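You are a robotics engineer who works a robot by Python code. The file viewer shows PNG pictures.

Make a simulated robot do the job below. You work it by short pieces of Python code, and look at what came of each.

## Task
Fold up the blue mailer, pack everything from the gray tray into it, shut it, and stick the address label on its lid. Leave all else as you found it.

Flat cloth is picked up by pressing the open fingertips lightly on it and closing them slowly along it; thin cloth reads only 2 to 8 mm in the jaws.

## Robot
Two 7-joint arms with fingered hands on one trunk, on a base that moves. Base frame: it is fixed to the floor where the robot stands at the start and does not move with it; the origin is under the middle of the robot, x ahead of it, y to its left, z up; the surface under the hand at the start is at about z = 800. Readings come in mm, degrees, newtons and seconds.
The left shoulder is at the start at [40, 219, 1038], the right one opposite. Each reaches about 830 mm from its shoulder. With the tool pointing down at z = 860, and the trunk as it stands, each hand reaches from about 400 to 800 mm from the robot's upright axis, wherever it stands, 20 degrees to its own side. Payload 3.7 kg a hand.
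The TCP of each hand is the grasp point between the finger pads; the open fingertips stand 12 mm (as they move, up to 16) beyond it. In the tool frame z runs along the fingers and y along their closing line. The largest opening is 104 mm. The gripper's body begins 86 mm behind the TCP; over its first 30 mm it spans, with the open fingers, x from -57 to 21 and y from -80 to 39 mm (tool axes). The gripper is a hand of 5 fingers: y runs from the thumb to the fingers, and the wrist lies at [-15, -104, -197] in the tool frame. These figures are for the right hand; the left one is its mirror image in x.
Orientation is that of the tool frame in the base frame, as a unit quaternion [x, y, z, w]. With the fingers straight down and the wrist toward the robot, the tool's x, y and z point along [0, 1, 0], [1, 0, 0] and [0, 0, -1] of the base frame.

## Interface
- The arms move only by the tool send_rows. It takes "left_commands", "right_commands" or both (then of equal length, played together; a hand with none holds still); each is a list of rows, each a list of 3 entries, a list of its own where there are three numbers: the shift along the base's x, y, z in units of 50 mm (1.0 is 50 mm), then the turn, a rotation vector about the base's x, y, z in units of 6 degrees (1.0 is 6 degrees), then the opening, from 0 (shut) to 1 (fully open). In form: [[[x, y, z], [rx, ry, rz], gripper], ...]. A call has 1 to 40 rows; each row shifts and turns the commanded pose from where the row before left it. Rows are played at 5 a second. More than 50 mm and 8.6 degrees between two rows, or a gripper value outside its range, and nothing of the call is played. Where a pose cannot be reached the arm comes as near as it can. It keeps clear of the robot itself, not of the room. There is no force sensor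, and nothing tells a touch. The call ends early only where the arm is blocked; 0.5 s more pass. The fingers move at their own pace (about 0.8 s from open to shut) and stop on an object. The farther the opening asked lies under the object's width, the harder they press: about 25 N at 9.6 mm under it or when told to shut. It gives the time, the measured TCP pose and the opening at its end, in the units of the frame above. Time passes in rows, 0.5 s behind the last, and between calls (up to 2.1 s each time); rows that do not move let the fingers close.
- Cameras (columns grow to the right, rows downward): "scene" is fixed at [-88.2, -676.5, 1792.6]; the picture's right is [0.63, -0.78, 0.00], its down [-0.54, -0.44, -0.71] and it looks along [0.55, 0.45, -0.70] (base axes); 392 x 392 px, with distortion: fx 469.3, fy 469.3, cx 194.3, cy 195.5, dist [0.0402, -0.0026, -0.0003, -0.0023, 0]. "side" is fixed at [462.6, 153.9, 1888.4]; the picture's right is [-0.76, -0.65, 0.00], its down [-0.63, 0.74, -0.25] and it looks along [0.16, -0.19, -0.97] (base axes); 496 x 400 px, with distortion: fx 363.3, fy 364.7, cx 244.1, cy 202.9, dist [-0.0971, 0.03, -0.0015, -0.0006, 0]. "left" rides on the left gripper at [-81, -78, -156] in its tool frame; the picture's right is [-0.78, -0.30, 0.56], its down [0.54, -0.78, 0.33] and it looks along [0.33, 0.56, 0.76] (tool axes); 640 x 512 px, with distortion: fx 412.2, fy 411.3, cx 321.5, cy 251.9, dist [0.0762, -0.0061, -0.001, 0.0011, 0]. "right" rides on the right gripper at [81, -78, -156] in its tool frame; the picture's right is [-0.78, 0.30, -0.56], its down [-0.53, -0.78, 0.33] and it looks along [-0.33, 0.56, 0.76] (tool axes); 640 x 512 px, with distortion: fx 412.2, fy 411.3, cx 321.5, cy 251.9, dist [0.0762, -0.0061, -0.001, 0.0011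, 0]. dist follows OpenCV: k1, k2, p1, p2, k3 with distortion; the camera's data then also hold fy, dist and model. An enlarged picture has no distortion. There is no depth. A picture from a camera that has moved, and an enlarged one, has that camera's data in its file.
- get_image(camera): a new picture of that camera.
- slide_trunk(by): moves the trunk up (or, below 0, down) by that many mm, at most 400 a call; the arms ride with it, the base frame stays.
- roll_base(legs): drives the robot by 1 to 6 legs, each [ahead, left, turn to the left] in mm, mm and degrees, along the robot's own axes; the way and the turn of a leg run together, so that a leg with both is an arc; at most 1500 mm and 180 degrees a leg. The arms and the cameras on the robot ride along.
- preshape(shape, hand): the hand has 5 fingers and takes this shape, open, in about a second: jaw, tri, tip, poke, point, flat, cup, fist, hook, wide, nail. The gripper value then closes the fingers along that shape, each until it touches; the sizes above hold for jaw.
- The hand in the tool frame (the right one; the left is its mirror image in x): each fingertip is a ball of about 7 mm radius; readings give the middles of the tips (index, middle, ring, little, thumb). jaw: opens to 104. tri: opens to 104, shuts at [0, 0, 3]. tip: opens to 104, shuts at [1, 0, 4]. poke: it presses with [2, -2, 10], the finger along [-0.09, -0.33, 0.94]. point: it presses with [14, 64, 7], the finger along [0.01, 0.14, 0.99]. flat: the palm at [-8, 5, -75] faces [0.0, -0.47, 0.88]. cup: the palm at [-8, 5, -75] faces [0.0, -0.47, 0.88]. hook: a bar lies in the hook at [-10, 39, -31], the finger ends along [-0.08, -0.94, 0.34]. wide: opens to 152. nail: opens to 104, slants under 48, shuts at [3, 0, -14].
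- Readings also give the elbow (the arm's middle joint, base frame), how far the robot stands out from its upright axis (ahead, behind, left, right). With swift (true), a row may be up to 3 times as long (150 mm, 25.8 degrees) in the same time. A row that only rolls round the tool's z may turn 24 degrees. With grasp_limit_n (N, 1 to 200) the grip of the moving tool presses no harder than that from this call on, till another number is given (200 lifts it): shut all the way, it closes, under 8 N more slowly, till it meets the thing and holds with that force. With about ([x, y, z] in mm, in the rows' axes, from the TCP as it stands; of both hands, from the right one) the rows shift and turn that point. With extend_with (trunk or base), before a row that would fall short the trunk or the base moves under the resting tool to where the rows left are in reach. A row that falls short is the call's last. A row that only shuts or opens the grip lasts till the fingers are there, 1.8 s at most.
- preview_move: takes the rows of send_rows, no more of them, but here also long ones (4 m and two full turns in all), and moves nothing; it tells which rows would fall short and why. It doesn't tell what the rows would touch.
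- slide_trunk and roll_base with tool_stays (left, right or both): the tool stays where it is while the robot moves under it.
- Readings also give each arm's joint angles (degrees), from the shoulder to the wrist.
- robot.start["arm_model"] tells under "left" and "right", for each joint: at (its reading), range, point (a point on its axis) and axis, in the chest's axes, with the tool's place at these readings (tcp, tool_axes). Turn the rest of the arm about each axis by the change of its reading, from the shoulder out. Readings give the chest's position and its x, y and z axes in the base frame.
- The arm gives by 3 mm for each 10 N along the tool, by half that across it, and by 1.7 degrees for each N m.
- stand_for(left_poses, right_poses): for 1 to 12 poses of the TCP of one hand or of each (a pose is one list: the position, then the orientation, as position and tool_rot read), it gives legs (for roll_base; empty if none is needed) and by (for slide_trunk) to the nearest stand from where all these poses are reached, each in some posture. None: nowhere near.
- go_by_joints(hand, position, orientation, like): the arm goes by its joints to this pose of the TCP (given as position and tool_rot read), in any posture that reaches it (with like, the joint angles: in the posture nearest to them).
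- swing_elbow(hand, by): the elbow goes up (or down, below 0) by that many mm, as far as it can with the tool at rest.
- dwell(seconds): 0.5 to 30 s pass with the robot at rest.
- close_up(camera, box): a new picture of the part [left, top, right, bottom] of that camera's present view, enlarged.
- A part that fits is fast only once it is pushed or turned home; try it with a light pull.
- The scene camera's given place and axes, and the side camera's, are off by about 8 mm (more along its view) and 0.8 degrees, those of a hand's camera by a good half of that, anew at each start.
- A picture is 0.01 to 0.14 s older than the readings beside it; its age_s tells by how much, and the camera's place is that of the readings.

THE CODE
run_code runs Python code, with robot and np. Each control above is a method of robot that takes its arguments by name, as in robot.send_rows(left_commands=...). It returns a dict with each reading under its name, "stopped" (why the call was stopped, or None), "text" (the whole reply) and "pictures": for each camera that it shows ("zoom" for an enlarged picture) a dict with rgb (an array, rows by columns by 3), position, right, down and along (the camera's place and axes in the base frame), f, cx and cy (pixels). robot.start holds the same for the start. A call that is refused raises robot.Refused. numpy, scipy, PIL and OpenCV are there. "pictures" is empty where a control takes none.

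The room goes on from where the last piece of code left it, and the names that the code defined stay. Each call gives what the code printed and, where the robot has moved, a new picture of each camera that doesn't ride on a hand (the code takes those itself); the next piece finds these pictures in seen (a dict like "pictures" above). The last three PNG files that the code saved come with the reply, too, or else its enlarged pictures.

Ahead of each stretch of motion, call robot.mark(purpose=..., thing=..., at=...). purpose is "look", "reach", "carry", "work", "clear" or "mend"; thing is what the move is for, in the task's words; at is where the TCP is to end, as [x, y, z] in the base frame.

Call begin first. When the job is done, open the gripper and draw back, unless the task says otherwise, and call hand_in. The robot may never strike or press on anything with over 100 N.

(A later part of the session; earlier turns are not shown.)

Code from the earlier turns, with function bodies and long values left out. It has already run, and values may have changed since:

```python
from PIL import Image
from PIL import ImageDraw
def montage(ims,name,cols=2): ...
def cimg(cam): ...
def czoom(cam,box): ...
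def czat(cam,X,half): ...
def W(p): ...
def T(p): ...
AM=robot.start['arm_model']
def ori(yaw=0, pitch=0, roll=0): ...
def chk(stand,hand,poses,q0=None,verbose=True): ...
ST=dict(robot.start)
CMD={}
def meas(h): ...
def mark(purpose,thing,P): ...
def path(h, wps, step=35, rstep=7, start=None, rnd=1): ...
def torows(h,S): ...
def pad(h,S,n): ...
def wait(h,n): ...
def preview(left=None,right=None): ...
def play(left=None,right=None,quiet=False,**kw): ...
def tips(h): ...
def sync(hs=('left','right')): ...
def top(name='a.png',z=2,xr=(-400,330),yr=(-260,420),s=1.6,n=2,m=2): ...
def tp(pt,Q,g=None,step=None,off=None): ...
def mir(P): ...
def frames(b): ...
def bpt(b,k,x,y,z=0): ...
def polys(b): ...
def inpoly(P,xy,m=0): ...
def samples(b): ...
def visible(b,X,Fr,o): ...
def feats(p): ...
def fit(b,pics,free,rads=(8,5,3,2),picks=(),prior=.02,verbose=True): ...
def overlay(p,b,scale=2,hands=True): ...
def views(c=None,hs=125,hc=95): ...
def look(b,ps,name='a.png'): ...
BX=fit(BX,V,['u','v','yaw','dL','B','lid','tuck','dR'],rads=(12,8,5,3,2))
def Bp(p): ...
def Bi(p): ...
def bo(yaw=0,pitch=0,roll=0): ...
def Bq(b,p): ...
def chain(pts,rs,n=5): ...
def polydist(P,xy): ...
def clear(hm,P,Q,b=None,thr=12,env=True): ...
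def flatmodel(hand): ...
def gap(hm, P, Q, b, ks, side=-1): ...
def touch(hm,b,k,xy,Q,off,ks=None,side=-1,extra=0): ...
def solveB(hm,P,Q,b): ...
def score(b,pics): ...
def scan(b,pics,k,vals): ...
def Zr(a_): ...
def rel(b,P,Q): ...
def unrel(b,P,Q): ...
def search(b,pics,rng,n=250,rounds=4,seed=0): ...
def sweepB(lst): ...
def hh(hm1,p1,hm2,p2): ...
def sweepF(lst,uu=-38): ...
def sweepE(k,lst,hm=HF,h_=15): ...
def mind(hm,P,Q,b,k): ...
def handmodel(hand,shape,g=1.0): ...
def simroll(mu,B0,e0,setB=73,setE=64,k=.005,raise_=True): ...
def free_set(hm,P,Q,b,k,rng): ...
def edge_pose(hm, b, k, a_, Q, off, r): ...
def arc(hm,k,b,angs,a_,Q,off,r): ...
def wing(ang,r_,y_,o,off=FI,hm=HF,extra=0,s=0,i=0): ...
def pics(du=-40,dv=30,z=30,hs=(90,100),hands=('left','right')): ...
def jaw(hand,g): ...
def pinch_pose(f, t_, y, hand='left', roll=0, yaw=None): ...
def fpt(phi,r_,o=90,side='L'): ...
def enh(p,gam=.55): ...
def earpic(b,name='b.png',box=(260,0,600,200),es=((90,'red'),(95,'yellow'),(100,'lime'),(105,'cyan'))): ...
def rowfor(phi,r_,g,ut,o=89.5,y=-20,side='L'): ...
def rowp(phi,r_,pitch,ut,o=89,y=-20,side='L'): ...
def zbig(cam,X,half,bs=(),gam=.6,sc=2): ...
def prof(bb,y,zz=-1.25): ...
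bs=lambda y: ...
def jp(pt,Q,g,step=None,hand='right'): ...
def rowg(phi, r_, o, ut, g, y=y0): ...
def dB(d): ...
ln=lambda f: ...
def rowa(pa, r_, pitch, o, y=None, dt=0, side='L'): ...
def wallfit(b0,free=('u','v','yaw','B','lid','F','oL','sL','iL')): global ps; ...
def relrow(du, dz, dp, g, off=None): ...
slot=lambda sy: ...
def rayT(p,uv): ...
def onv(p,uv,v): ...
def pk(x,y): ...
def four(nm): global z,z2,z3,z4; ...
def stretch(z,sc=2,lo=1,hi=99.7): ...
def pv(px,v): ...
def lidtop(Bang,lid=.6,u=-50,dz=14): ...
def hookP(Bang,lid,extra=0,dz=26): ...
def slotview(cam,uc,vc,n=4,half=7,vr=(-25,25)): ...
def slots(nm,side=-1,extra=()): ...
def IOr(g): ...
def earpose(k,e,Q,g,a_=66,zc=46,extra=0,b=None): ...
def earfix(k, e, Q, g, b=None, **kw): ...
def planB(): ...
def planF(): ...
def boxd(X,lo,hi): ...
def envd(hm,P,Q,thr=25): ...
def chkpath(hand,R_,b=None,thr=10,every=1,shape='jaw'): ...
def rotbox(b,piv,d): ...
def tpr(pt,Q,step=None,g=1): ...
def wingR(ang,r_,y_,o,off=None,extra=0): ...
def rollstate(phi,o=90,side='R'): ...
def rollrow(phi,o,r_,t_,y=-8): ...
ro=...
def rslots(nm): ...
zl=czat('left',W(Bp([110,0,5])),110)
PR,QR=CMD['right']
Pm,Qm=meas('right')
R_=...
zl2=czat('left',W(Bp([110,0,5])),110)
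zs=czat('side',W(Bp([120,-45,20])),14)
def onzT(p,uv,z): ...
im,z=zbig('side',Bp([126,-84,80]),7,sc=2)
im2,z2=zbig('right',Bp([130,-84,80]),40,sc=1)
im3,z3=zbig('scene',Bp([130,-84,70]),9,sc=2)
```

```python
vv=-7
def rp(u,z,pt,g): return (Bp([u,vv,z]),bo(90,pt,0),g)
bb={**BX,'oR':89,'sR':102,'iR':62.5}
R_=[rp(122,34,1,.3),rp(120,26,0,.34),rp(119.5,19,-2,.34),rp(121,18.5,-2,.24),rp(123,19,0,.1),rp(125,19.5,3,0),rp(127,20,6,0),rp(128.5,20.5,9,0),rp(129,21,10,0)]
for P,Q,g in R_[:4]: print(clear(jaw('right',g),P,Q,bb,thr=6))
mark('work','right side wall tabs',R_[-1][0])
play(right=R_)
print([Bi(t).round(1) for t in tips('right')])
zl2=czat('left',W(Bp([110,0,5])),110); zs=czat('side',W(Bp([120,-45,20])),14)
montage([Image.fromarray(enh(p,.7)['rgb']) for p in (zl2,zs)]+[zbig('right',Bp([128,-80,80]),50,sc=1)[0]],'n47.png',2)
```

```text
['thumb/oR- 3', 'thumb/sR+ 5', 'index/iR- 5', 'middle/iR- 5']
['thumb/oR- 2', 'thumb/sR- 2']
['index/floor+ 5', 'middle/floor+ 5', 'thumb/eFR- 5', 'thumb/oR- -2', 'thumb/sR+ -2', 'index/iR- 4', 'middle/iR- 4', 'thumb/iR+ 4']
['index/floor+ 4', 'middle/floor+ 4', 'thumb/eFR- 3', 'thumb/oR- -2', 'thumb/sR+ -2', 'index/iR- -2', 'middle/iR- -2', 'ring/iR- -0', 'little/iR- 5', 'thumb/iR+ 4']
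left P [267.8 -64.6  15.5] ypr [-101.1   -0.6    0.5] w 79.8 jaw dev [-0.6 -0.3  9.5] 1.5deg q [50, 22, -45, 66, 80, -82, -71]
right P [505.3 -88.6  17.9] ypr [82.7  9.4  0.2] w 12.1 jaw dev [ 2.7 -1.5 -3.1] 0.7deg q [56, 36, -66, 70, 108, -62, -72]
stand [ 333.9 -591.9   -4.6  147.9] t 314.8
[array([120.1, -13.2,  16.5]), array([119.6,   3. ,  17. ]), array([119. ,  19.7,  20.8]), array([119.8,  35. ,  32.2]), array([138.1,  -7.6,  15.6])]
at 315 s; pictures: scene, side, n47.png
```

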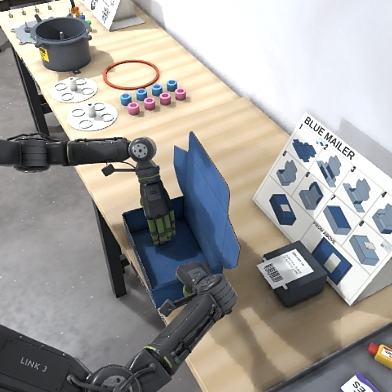

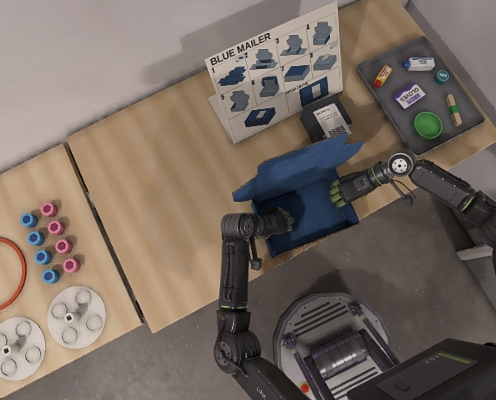

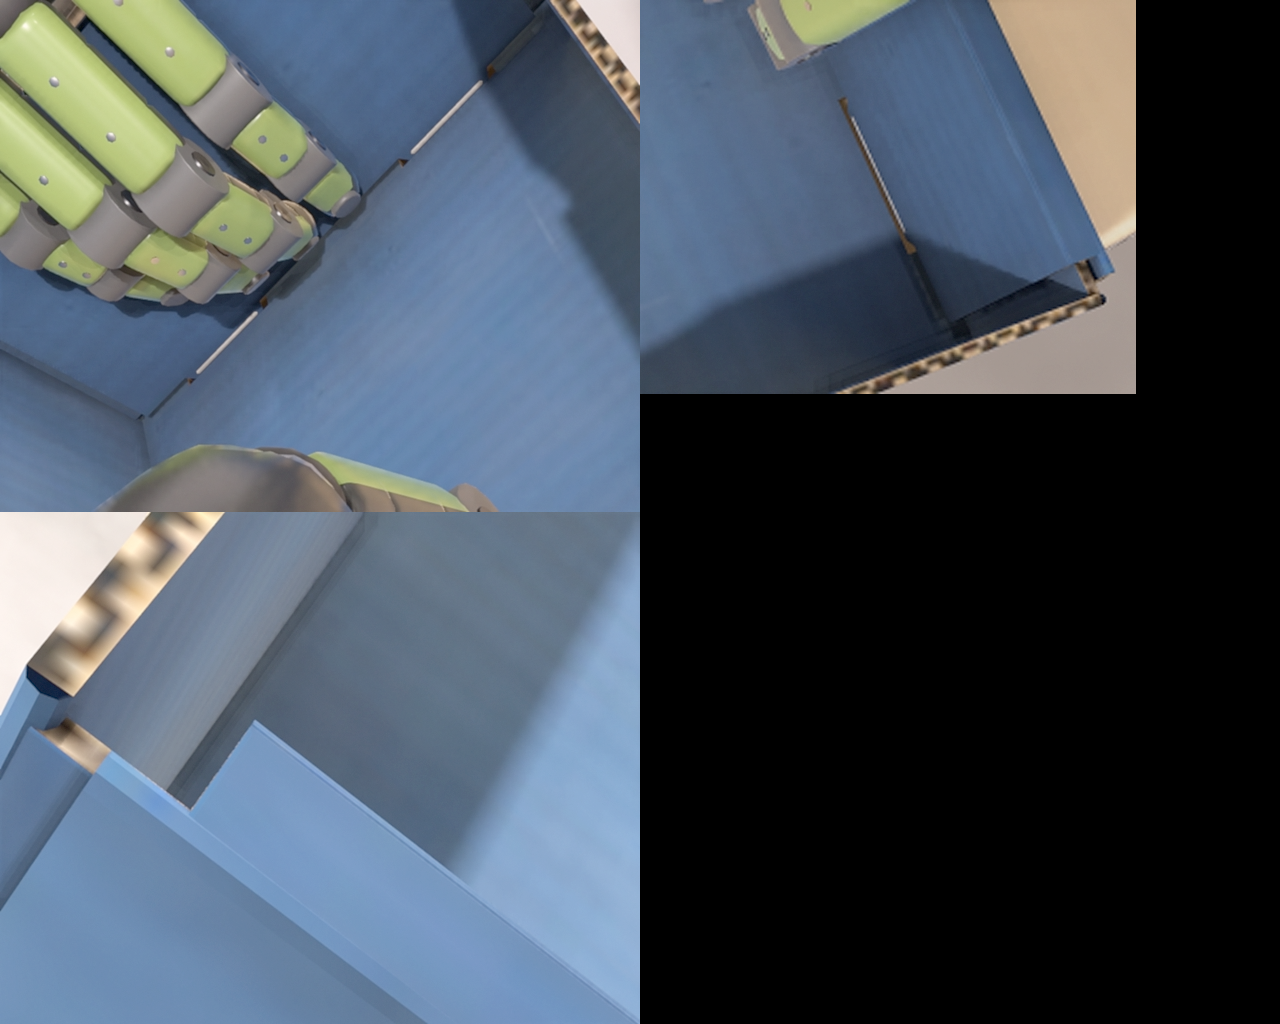

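```python
R_=[rp(129.5,18,6,0),rp(129.5,16,2,0),rp(129.5,14.5,0,0),rp(129.5,14.5,0,.06)]
mark('work','right side wall tabs',R_[-1][0])
play(right=R_)
print([Bi(t).round(1) for t in tips('right')])
rslots('n48.png')
```

```text
left P [267.2 -64.7  15.5] ypr [-101.1   -0.5    0.6] w 81.1 jaw dev [-1.2 -0.4  9.5] 1.6deg q [50, 22, -45, 65, 80, -82, -71]
right P [504.8 -87.3  16.8] ypr [82.4  0.3  0.2] w 12.5 jaw dev [ 1.7 -0.2  2.3] 0.4deg q [60, 35, -71, 72, 99, -63, -63]
stand [ 334.  -592.    -4.6  148.2] t 316.1
[array([120.3, -13.2,  13.8]), array([120.5,   3.7,  14.7]), array([119. ,  19.5,  17.4]), array([118.7,  36.1,  29.5]), array([138.9,  -7.6,  16.1])]
left -1.82; left -1.82; side -0.34; side -0.34;
at 316 s; pictures: scene, side, n48.png
```

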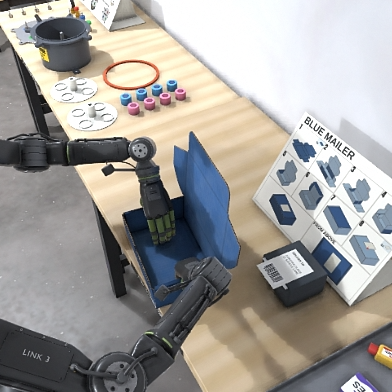

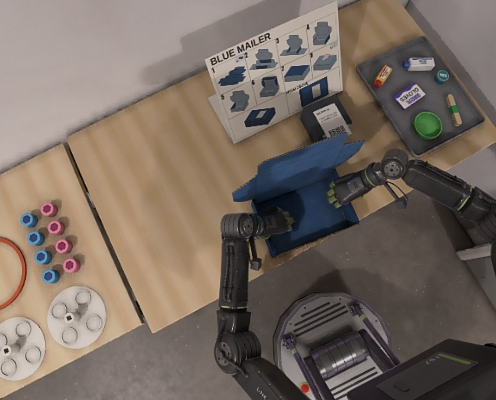

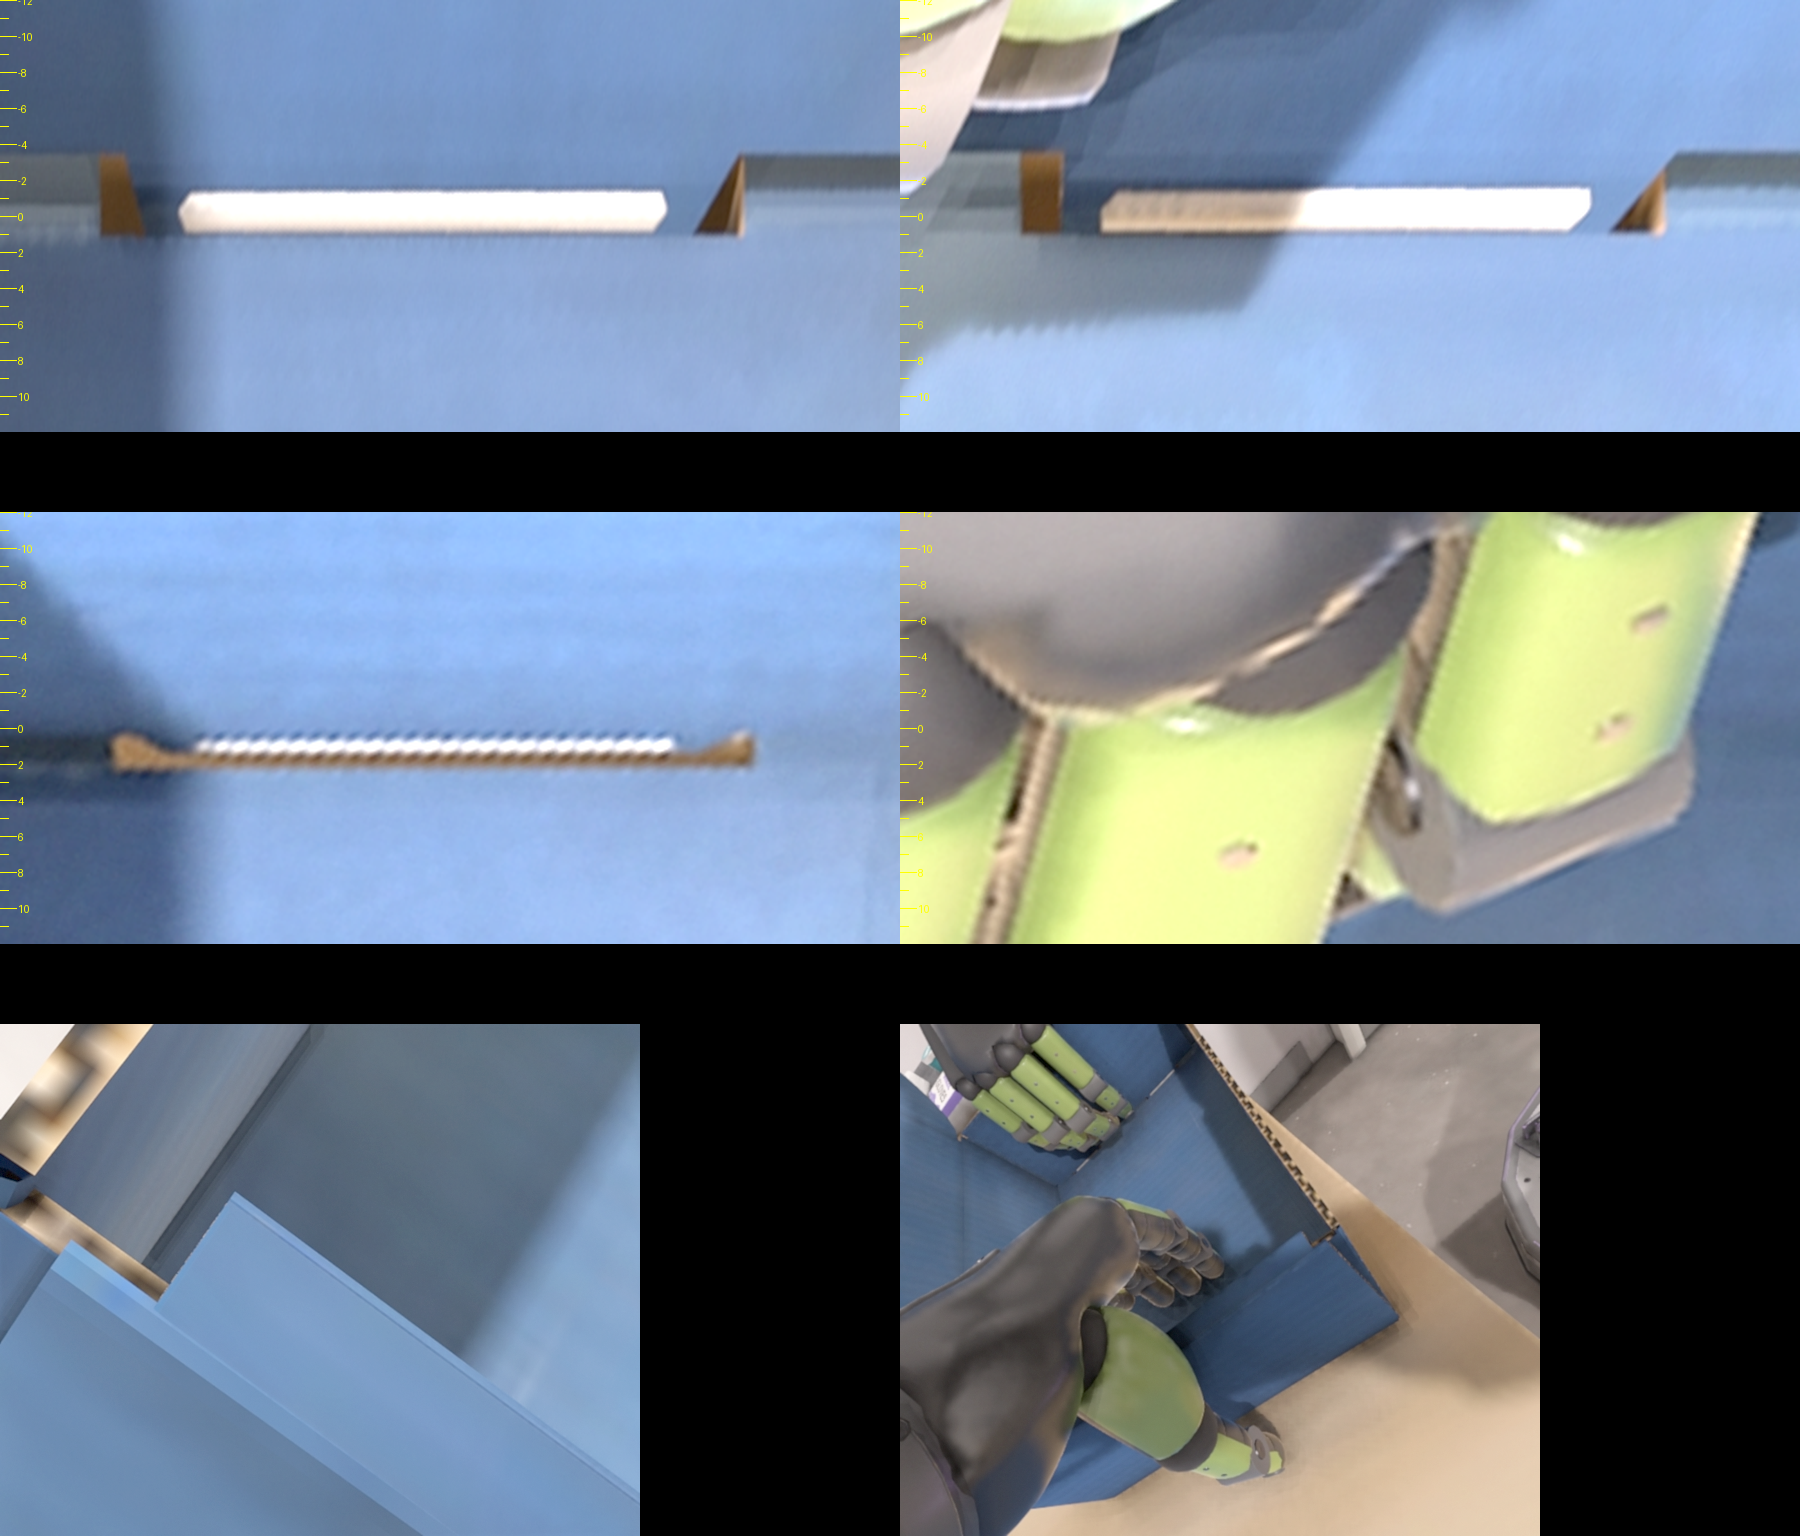

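```python
R_=[rp(130,14.5,0,.11),rp(130,15,0,.22)]
mark('clear','right side wall',R_[-1][0])
play(right=R_)
rslots('n49.png')
```

```text
left P [268.5 -63.9  15. ] ypr [-101.1   -0.5    0.6] w 82.2 jaw dev [0.  0.4 9. ] 1.6deg q [50, 22, -45, 66, 80, -82, -71]
right P [503.7 -87.6  14.2] ypr [82.4  0.1  0.1] w 23.3 jaw dev [ 0.2 -0.4 -0.8] 0.2deg q [60, 35, -71, 72, 99, -63, -63]
stand [ 333.9 -591.9   -4.6  147.8] t 317.6
left -1.81; left -1.81; side -0.34; side -0.34;
at 318 s; pictures: scene, side, n49.png
```

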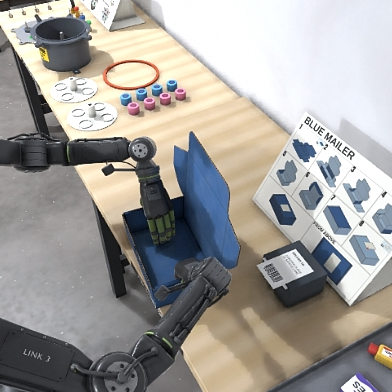

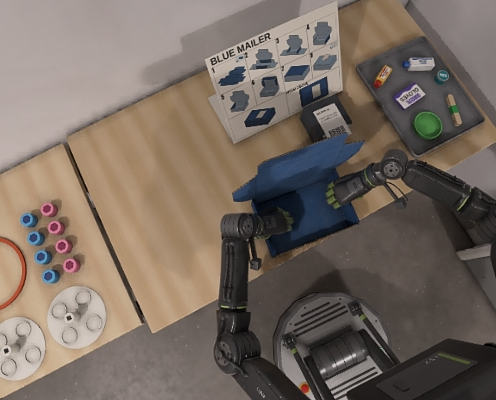

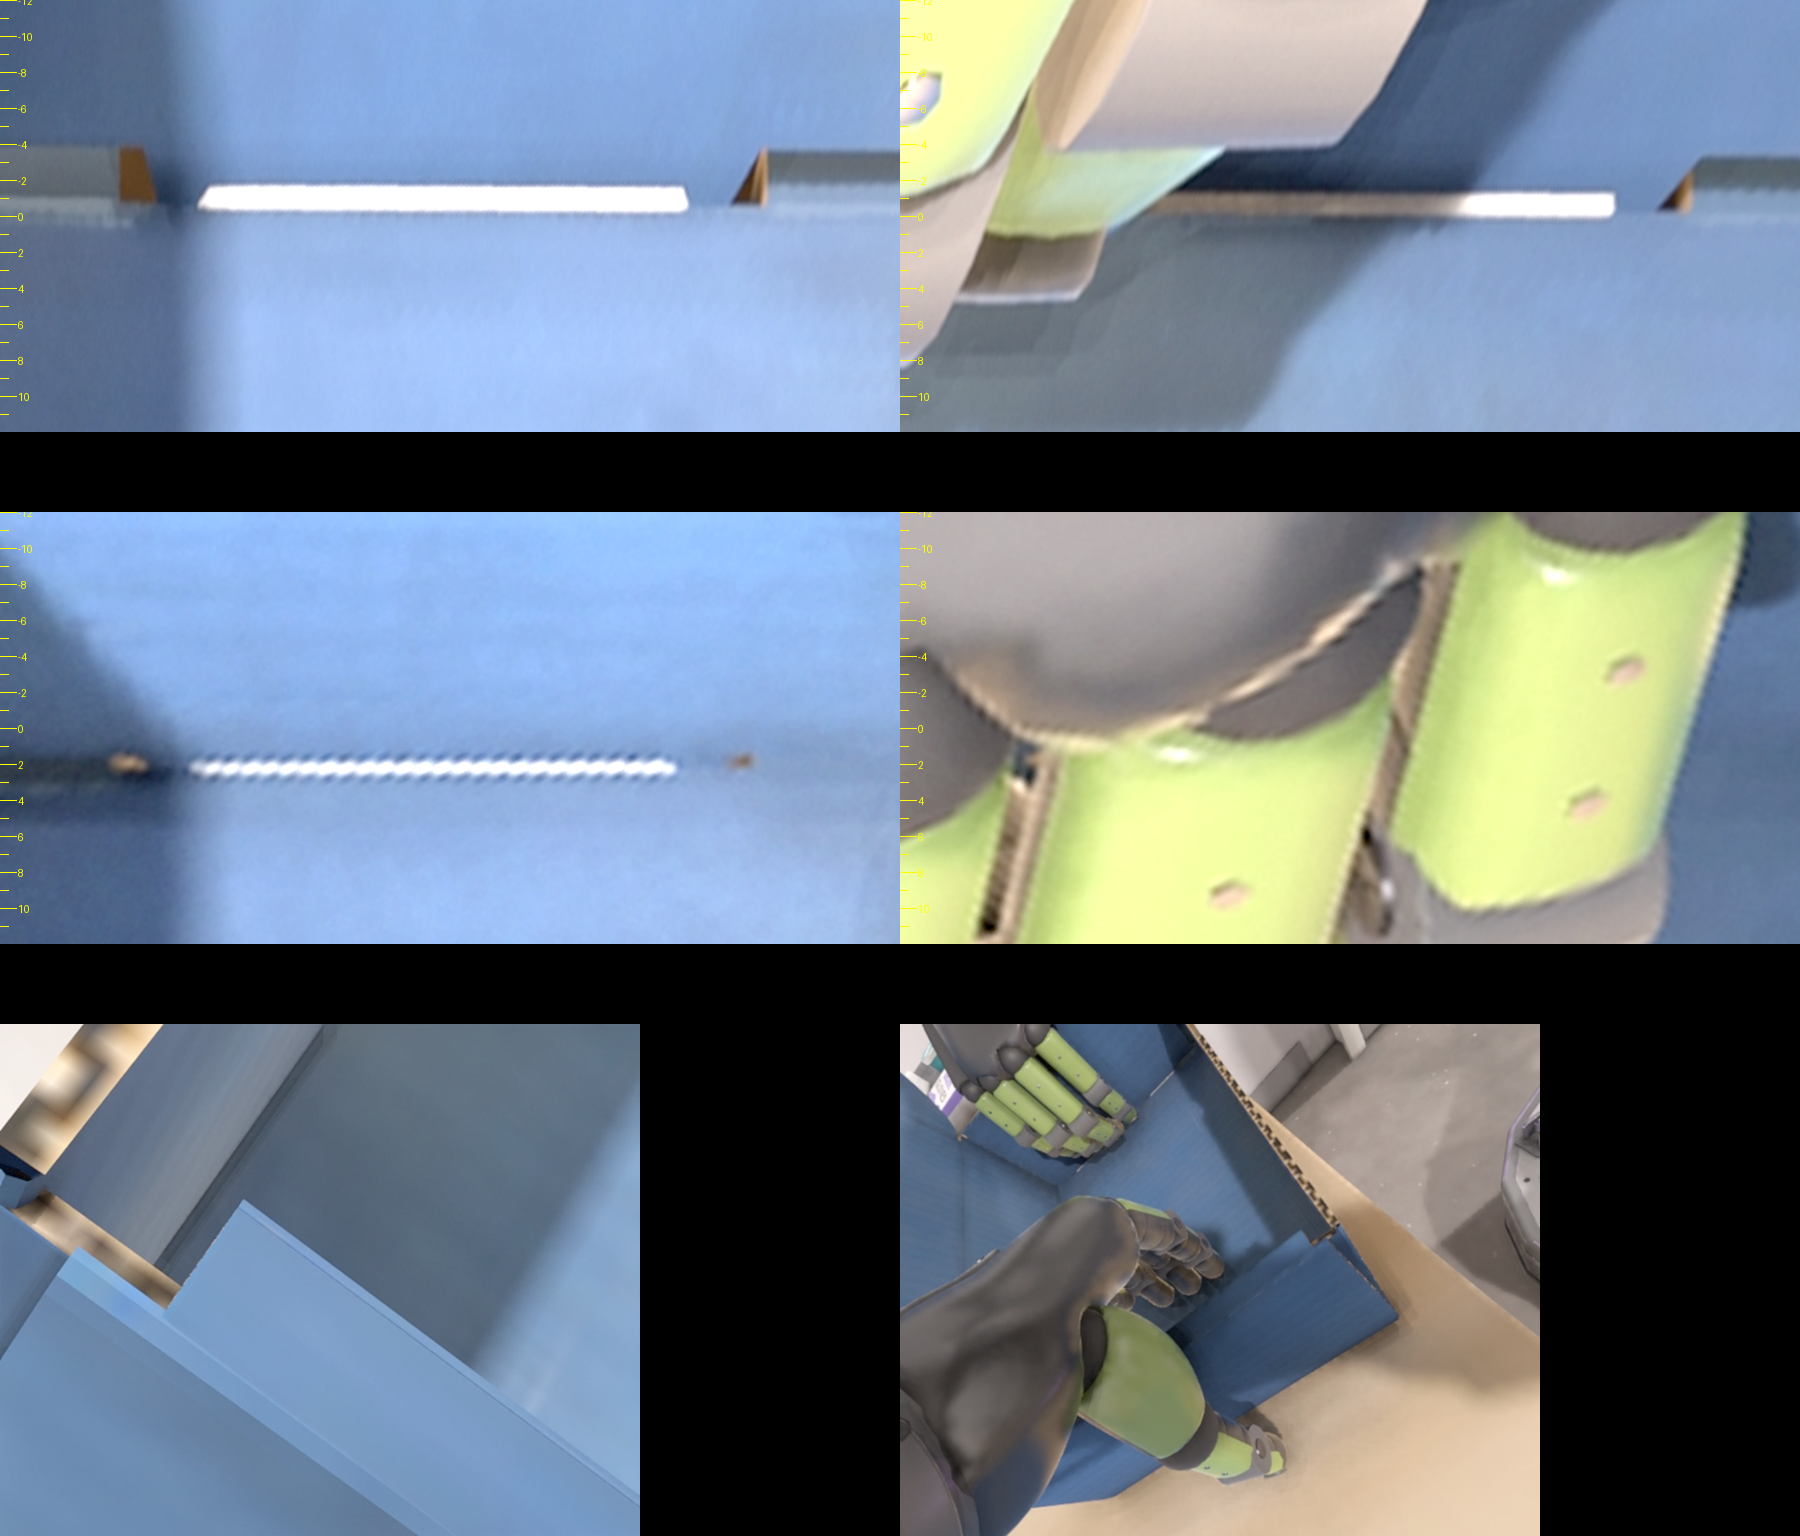

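```python
BX.update(oR=90,sR=85,iR=94,eBR=90,eFR=90)
zs=[czoom('side',bx) for bx in ([362,40,442,104],[395,40,475,104],[375,80,455,144],[410,80,490,144])]
montage([Image.fromarray(enh(p,.8)['rgb']).resize((940,752),Image.LANCZOS) for p in zs],'n50.png',2)
zc=czoom('scene',[322,322,392,392]); zl=czoom('left',[0,0,140,150])
montage([Image.fromarray(zc['rgb']).resize((784,784),Image.LANCZOS),Image.fromarray(zl['rgb']).resize((1100,880),Image.LANCZOS)],'n51.png',2)
print([p['rgb'].shape for p in zs],zl['rgb'].shape)
```

```text
[(394, 496, 3), (394, 496, 3), (394, 496, 3), (394, 496, 3)] (512, 640, 3)
at 318 s; pictures: n50.png
```

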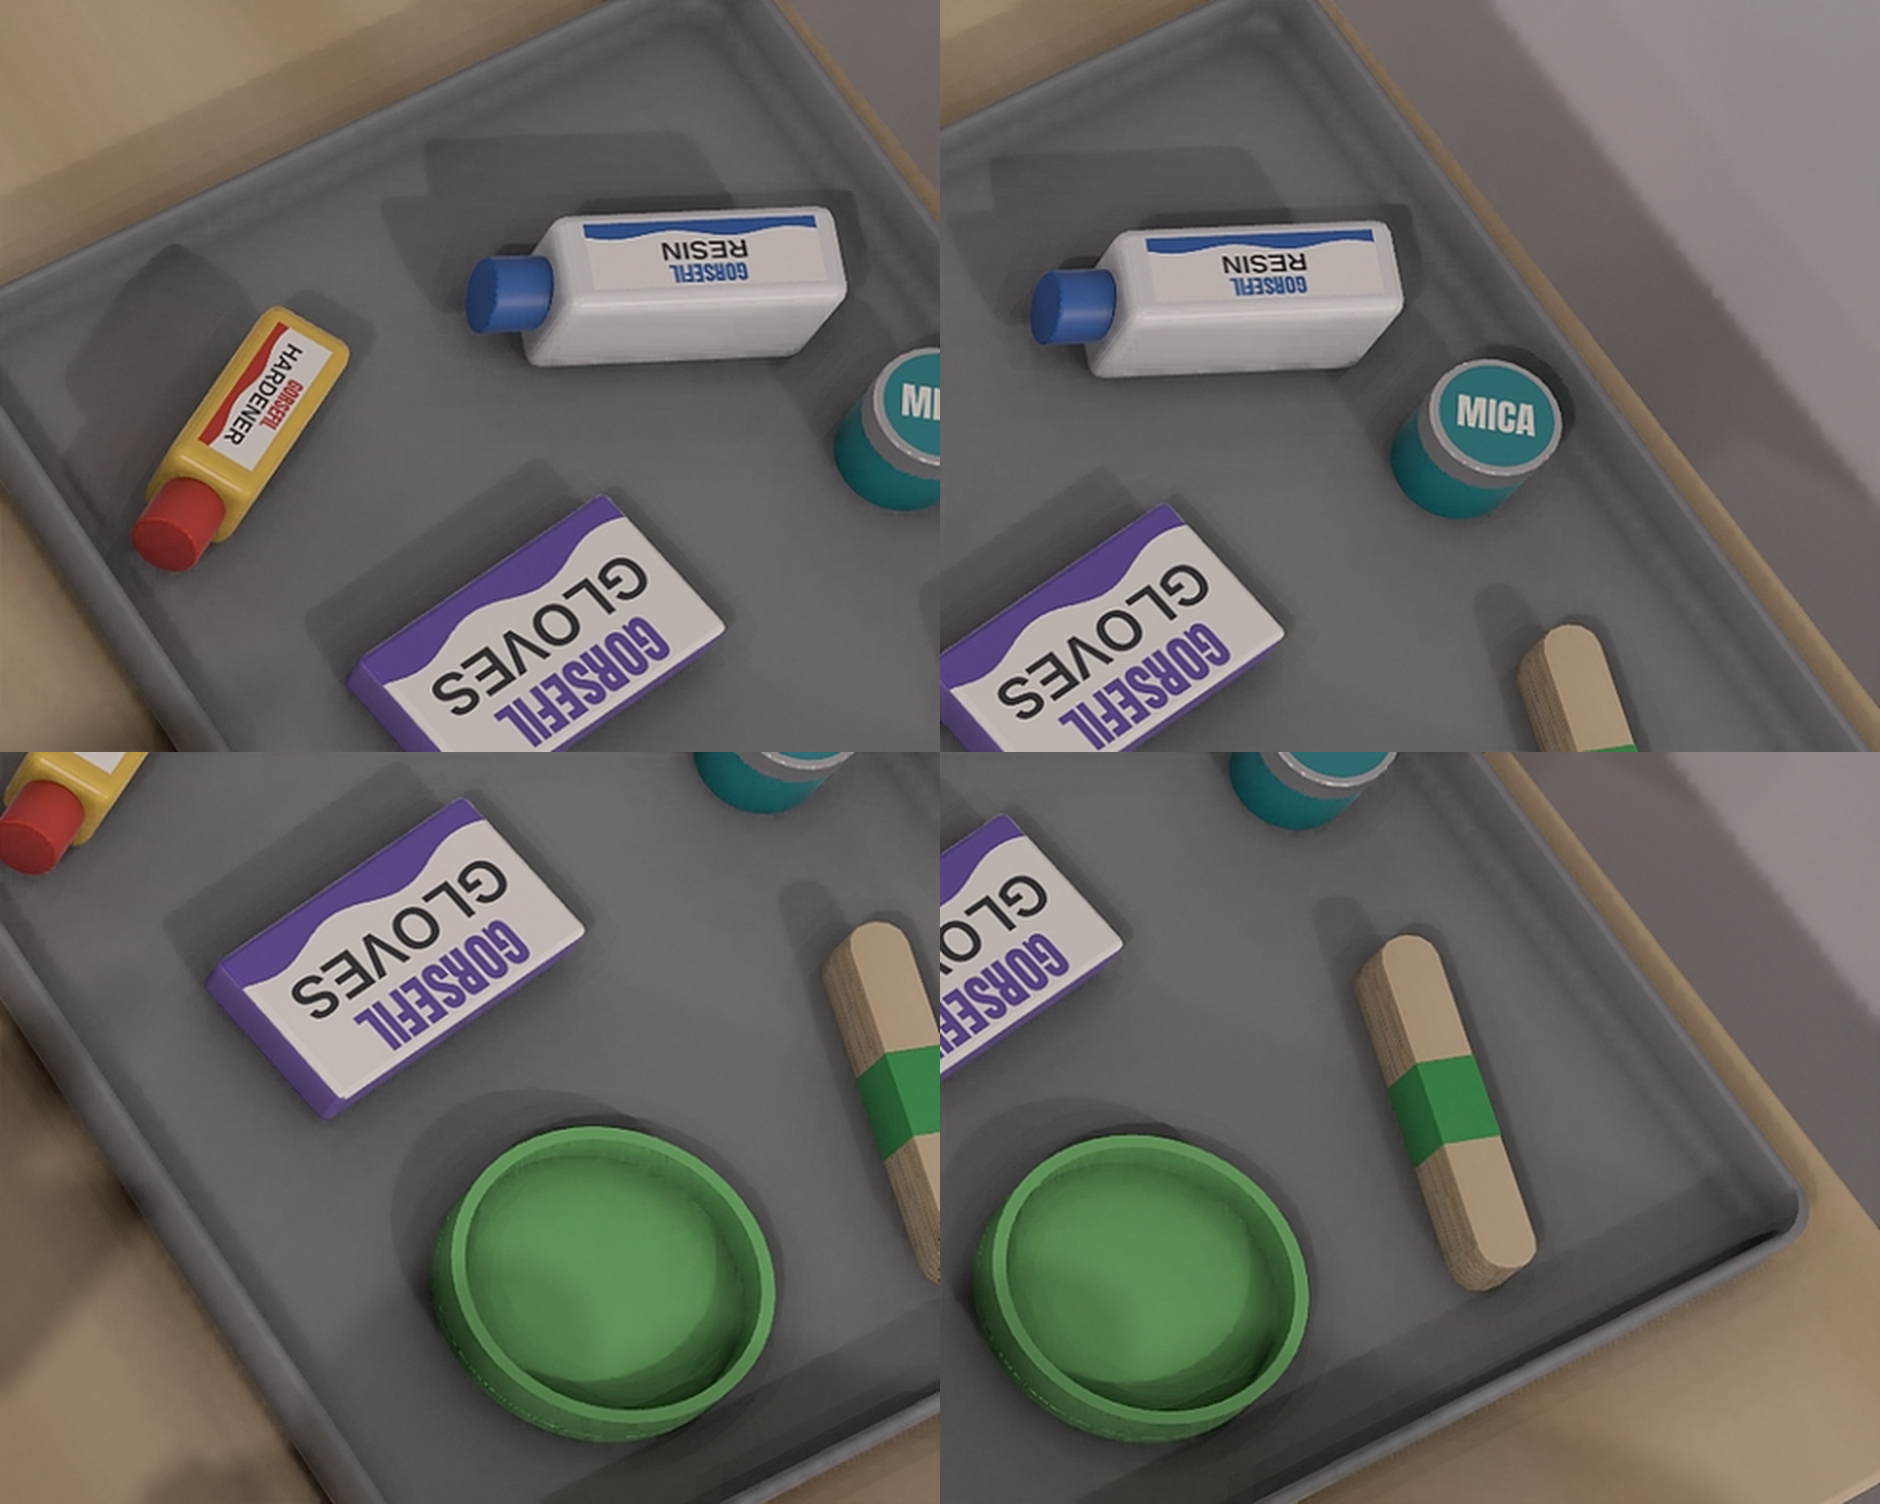

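```python
def px(x,y):
    k=int(x>=940)+2*int(y>=752); return zs[k],((x%940+.5)*496/940-.5,(y%752+.5)*394/752-.5)
def gz(x,y,z):
    p,uv=px(x,y); o,d=rayT(p,uv); return o+d*(z-o[2])/d[2]
def hgt(tp_,bt,z0=3):
    B_=gz(*bt,z0); zz=np.arange(0,80,.25); e=[np.linalg.norm(gz(*tp_,z_)[:2]-B_[:2]) for z_ in zz]; i=int(np.argmin(e)); return zz[i],round(e[i],1)
print('resin h',hgt((567,305),(530,362)),hgt((847,292),(795,357)))
print('hard h',hgt((172,445),(147,490)),hgt((250,492),(228,540)))
print('gloves h',hgt((342,1098),(328,1120)),hgt((222,962),(206,985)))
print('mould h',hgt((613,1275),(596,1294)))
print('mica h',hgt((1495,417),(1458,460)))
print('sticks h',hgt((1382,950),(1357,985)),hgt((1445,1150),(1421,1168)),hgt((1420,1062),(1389,1087)))
def rect(pts,z):
    X=np.array([gz(*p,z)[:2] for p in pts]); c=X.mean(0); e1=(X[1]-X[0]+X[2]-X[3])/2; e2=(X[3]-X[0]+X[2]-X[1])/2
    print('  c',c.round(1),'L %.1f W %.1f'%(np.linalg.norm(e1),np.linalg.norm(e2)),'ang %.1f %.1f'%(np.degrees(np.arctan2(e1[1],e1[0])),np.degrees(np.arctan2(e2[1],e2[0]))))
print('resin'); rect([(556,218),(830,207),(847,292),(567,305)],41); print(gz(485,295,22).round(1))
print('hard'); rect([(172,445),(272,305),(351,350),(250,492)],33); print(gz(163,542,18).round(1))
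print('gloves'); rect([(222,962),(465,797),(587,930),(342,1098)],17)
print('mould',[gz(*p,18).round(1) for p in ((451,1270),(776,1290),(595,1126),(630,1424))])
print('mica',[gz(*p,34).round(1) for p in ((1495,417),(1428,412),(1562,422),(1490,358),(1500,476))])
print('sticks',[gz(*p,20).round(1) for p in ((1405,936),(1512,1268),(1420,1062),(1474,1054))])
```

```text
resin h (np.float64(31.0), np.float64(1.2)) (np.float64(35.25), np.float64(0.6))
hard h (np.float64(26.5), np.float64(0.7)) (np.float64(27.0), np.float64(2.5))
gloves h (np.float64(15.0), np.float64(1.2)) (np.float64(16.0), np.float64(0.4))
mould h (np.float64(14.5), np.float64(0.8))
mica h (np.float64(25.5), np.float64(0.6))
sticks h (np.float64(20.5), np.float64(2.4)) (np.float64(15.25), np.float64(0.6)) (np.float64(19.25), np.float64(0.7))
resin
  c [1014.   193.2] L 85.8 W 30.1 ang -26.0 -117.5
[963.2 220.8  22. ]
hard
  c [873.7 220.2] L 60.3 W 27.7 ang 25.2 -64.0
[829.6 198.8  18. ]
gloves
  c [913.3 114.1] L 98.6 W 55.6 ang 6.1 -83.8
mould [array([862.6,  18.8,  18. ]), array([943.8, -33.2,  18. ]), array([928.1,  36.6,  18. ]), array([880.2, -47.2,  18. ])]
mica [array([1053.4,  117. ,   34. ]), array([1036. ,  128.5,   34. ]), array([1070.6,  105.5,   34. ]), array([1064.5,  134.7,   34. ]), array([1042.3,   99.4,   34. ])]
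sticks [array([1041.2,   50.7,   20. ]), array([1001.7,  -56.2,   20. ]), array([1019.1,   13.4,   20. ]), array([1035.4,    7.5,   20. ])]
at 318 s; pictures: none, as the robot has not moved
```

View /workdir/runs/start0/n51.png

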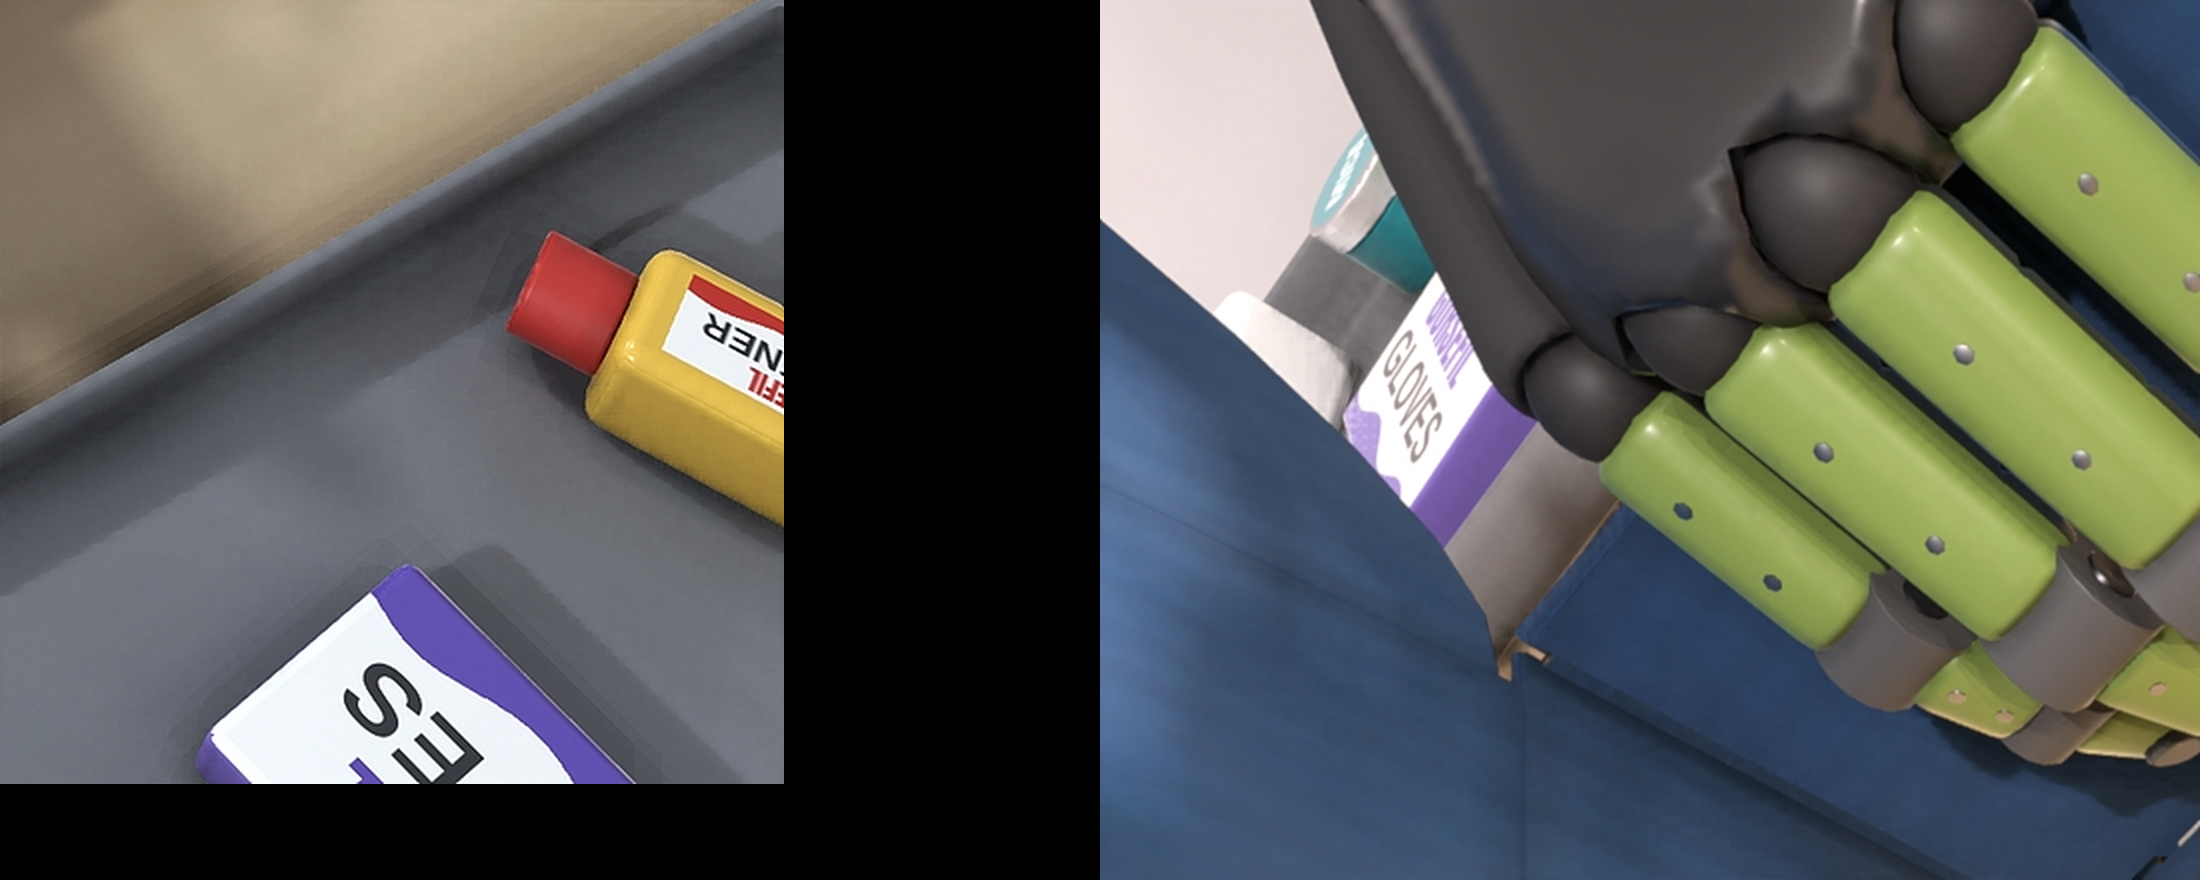

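```python
PICK={'sticks':([1021,-3,16],69.7,0),'mould':([906,-6,15],10,0),'mica':([1060,119,20],20,5),'gloves':([914,115,15],6,0),'resin':([1018,197,24],-26,10),'hard':([877,222,22],25,10)}
PLACE={'sticks':([-4,-8,16],90,0),'mould':([-64,0,15],15,0),'mica':([-64,0,23],30,5),'gloves':([58,18,15],0,0),'resin':([58,-42,26],0,0),'hard':([58,18,37],0,5)}
def ev(stand,ub,vb):
    po=[(k,(np.array(p,float),ori(y,pt))) for k,(p,y,pt) in PICK.items()]+[(k,(np.array(p,float)+[ub,vb,0],ori(y,pt))) for k,(p,y,pt) in PLACE.items()]
    r=chk(stand,'right',po,q0=[60,36,-68,73,30,-64,20],verbose=False); return r
for ub,su,sv,tz in ((410,580,-480,80),(450,600,-480,80),(480,620,-480,80),(480,640,-500,80),(520,660,-500,80),(520,660,-480,120),(560,680,-500,100)):
    r=ev((su,sv,0,tz),ub,-50); print(ub,su,sv,tz,' '.join('%.0f/%.0f'%x for x in r))
m=AM['right']; print(np.array(m['point']).round(0))
```

```text
410 580 -480 80 0/36 0/32 0/52 0/58 0/58 0/44 0/24 0/5 0/11 0/22 0/20 0/21
450 600 -480 80 0/38 0/31 0/57 0/57 0/59 0/47 0/28 0/9 0/15 0/26 0/23 0/25
480 620 -480 80 0/40 0/29 0/62 0/56 0/57 0/49 0/29 0/11 0/17 0/27 0/25 0/26
480 640 -500 80 0/40 0/33 0/59 0/56 0/57 0/40 0/25 0/7 0/13 0/24 0/22 0/24
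520 660 -500 80 0/42 0/32 0/62 0/55 0/56 0/42 0/28 0/10 0/16 0/28 0/26 0/27
520 660 -480 120 0/47 0/31 0/65 0/58 0/57 0/47 0/29 0/10 0/16 0/27 0/23 0/26
560 680 -500 100 0/45 0/33 0/64 0/56 0/56 0/41 0/31 0/14 0/20 0/29 0/25 0/28
[[  38. -150.    1.]
 [  38. -218.    1.]
 [  95. -293.  -16.]
 [ 240. -461.  -39.]
 [ 286. -423.   36.]
 [ 351. -317.  192.]
 [ 384. -318.  148.]]
at 318 s; pictures: none, as the robot has not moved
```

```python
print(T([0,0,800]), robot.start.get('stands out'), ST['stands out'], ST['trunk travel left (down, up)'], ST['chest position'])
print(T(ST['left_elbow']),T(ST['right_elbow']))
za=czoom('side',[240,260,496,400]); zb=czoom('scene',[0,240,200,392])
montage([Image.fromarray(enh(za,.7)['rgb']).resize((992,788),Image.LANCZOS),Image.fromarray(zb['rgb']).resize((784,784),Image.LANCZOS)],'n52.png',2)
print(robot.start['text'][:1500])
```

```text
[ 423.20730927 -553.04724014    0.        ] [574.0, 409.0, 445.0, 541.0] [597.0, 327.0, 403.0, 460.0] [-425.0, 47.0] [-2.9, 97.5, 1185.8]
[  29.64694393 -292.28037332  204.7       ] [ 737.68532247 -346.31790208  255.5       ]
time_s: 0.0
left_position: [497.1, 154.3, 1090.2]
left_tool_rot: [0.707, 0.707, -0.001, -0.001]
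left_gripper_width: 103.5
left_shape: jaw
left_fingertips: [[-5.9, 58.4, 2.6], [10.9, 59.7, 3.7], [28.7, 59.9, 0.1], [43.2, 56.7, -19.1], [-0.1, -59.6, 3.0]]
left_joint angles: [97.1, 30.6, -49.0, 97.0, 65.1, -115.3, 51.4]
left_elbow: [316.9, 369.0, 1086.4]
right_position: [459.6, -304.4, 1029.1]
right_tool_rot: [0.707, 0.707, 0.0, -0.001]
right_gripper_width: 103.6
right_shape: jaw
right_fingertips: [[5.7, 58.3, 3.7], [-11.0, 59.0, 4.7], [-28.1, 59.9, 0.2], [-43.0, 57.0, -19.1], [-0.1, -59.0, 1.7]]
right_joint angles: [73.6, 51.3, -25.7, 110.9, 65.5, -115.2, 35.9]
right_elbow: [242.5, -461.1, 998.3]
trunk travel left (down, up): [-275.0, 196.0]
robot x, y, heading: [0.1, 1.6, -0.1]
stands out: [574.0, 409.0, 445.0, 541.0]
chest position: [2.5, -0.2, 1037.7]
chest axes: [[1.0, 0.0, -0.0018], [0.0, 1.0, 0.0007], [0.0018, -0.0007, 1.0]]
at 318 s; pictures: n52.png
```

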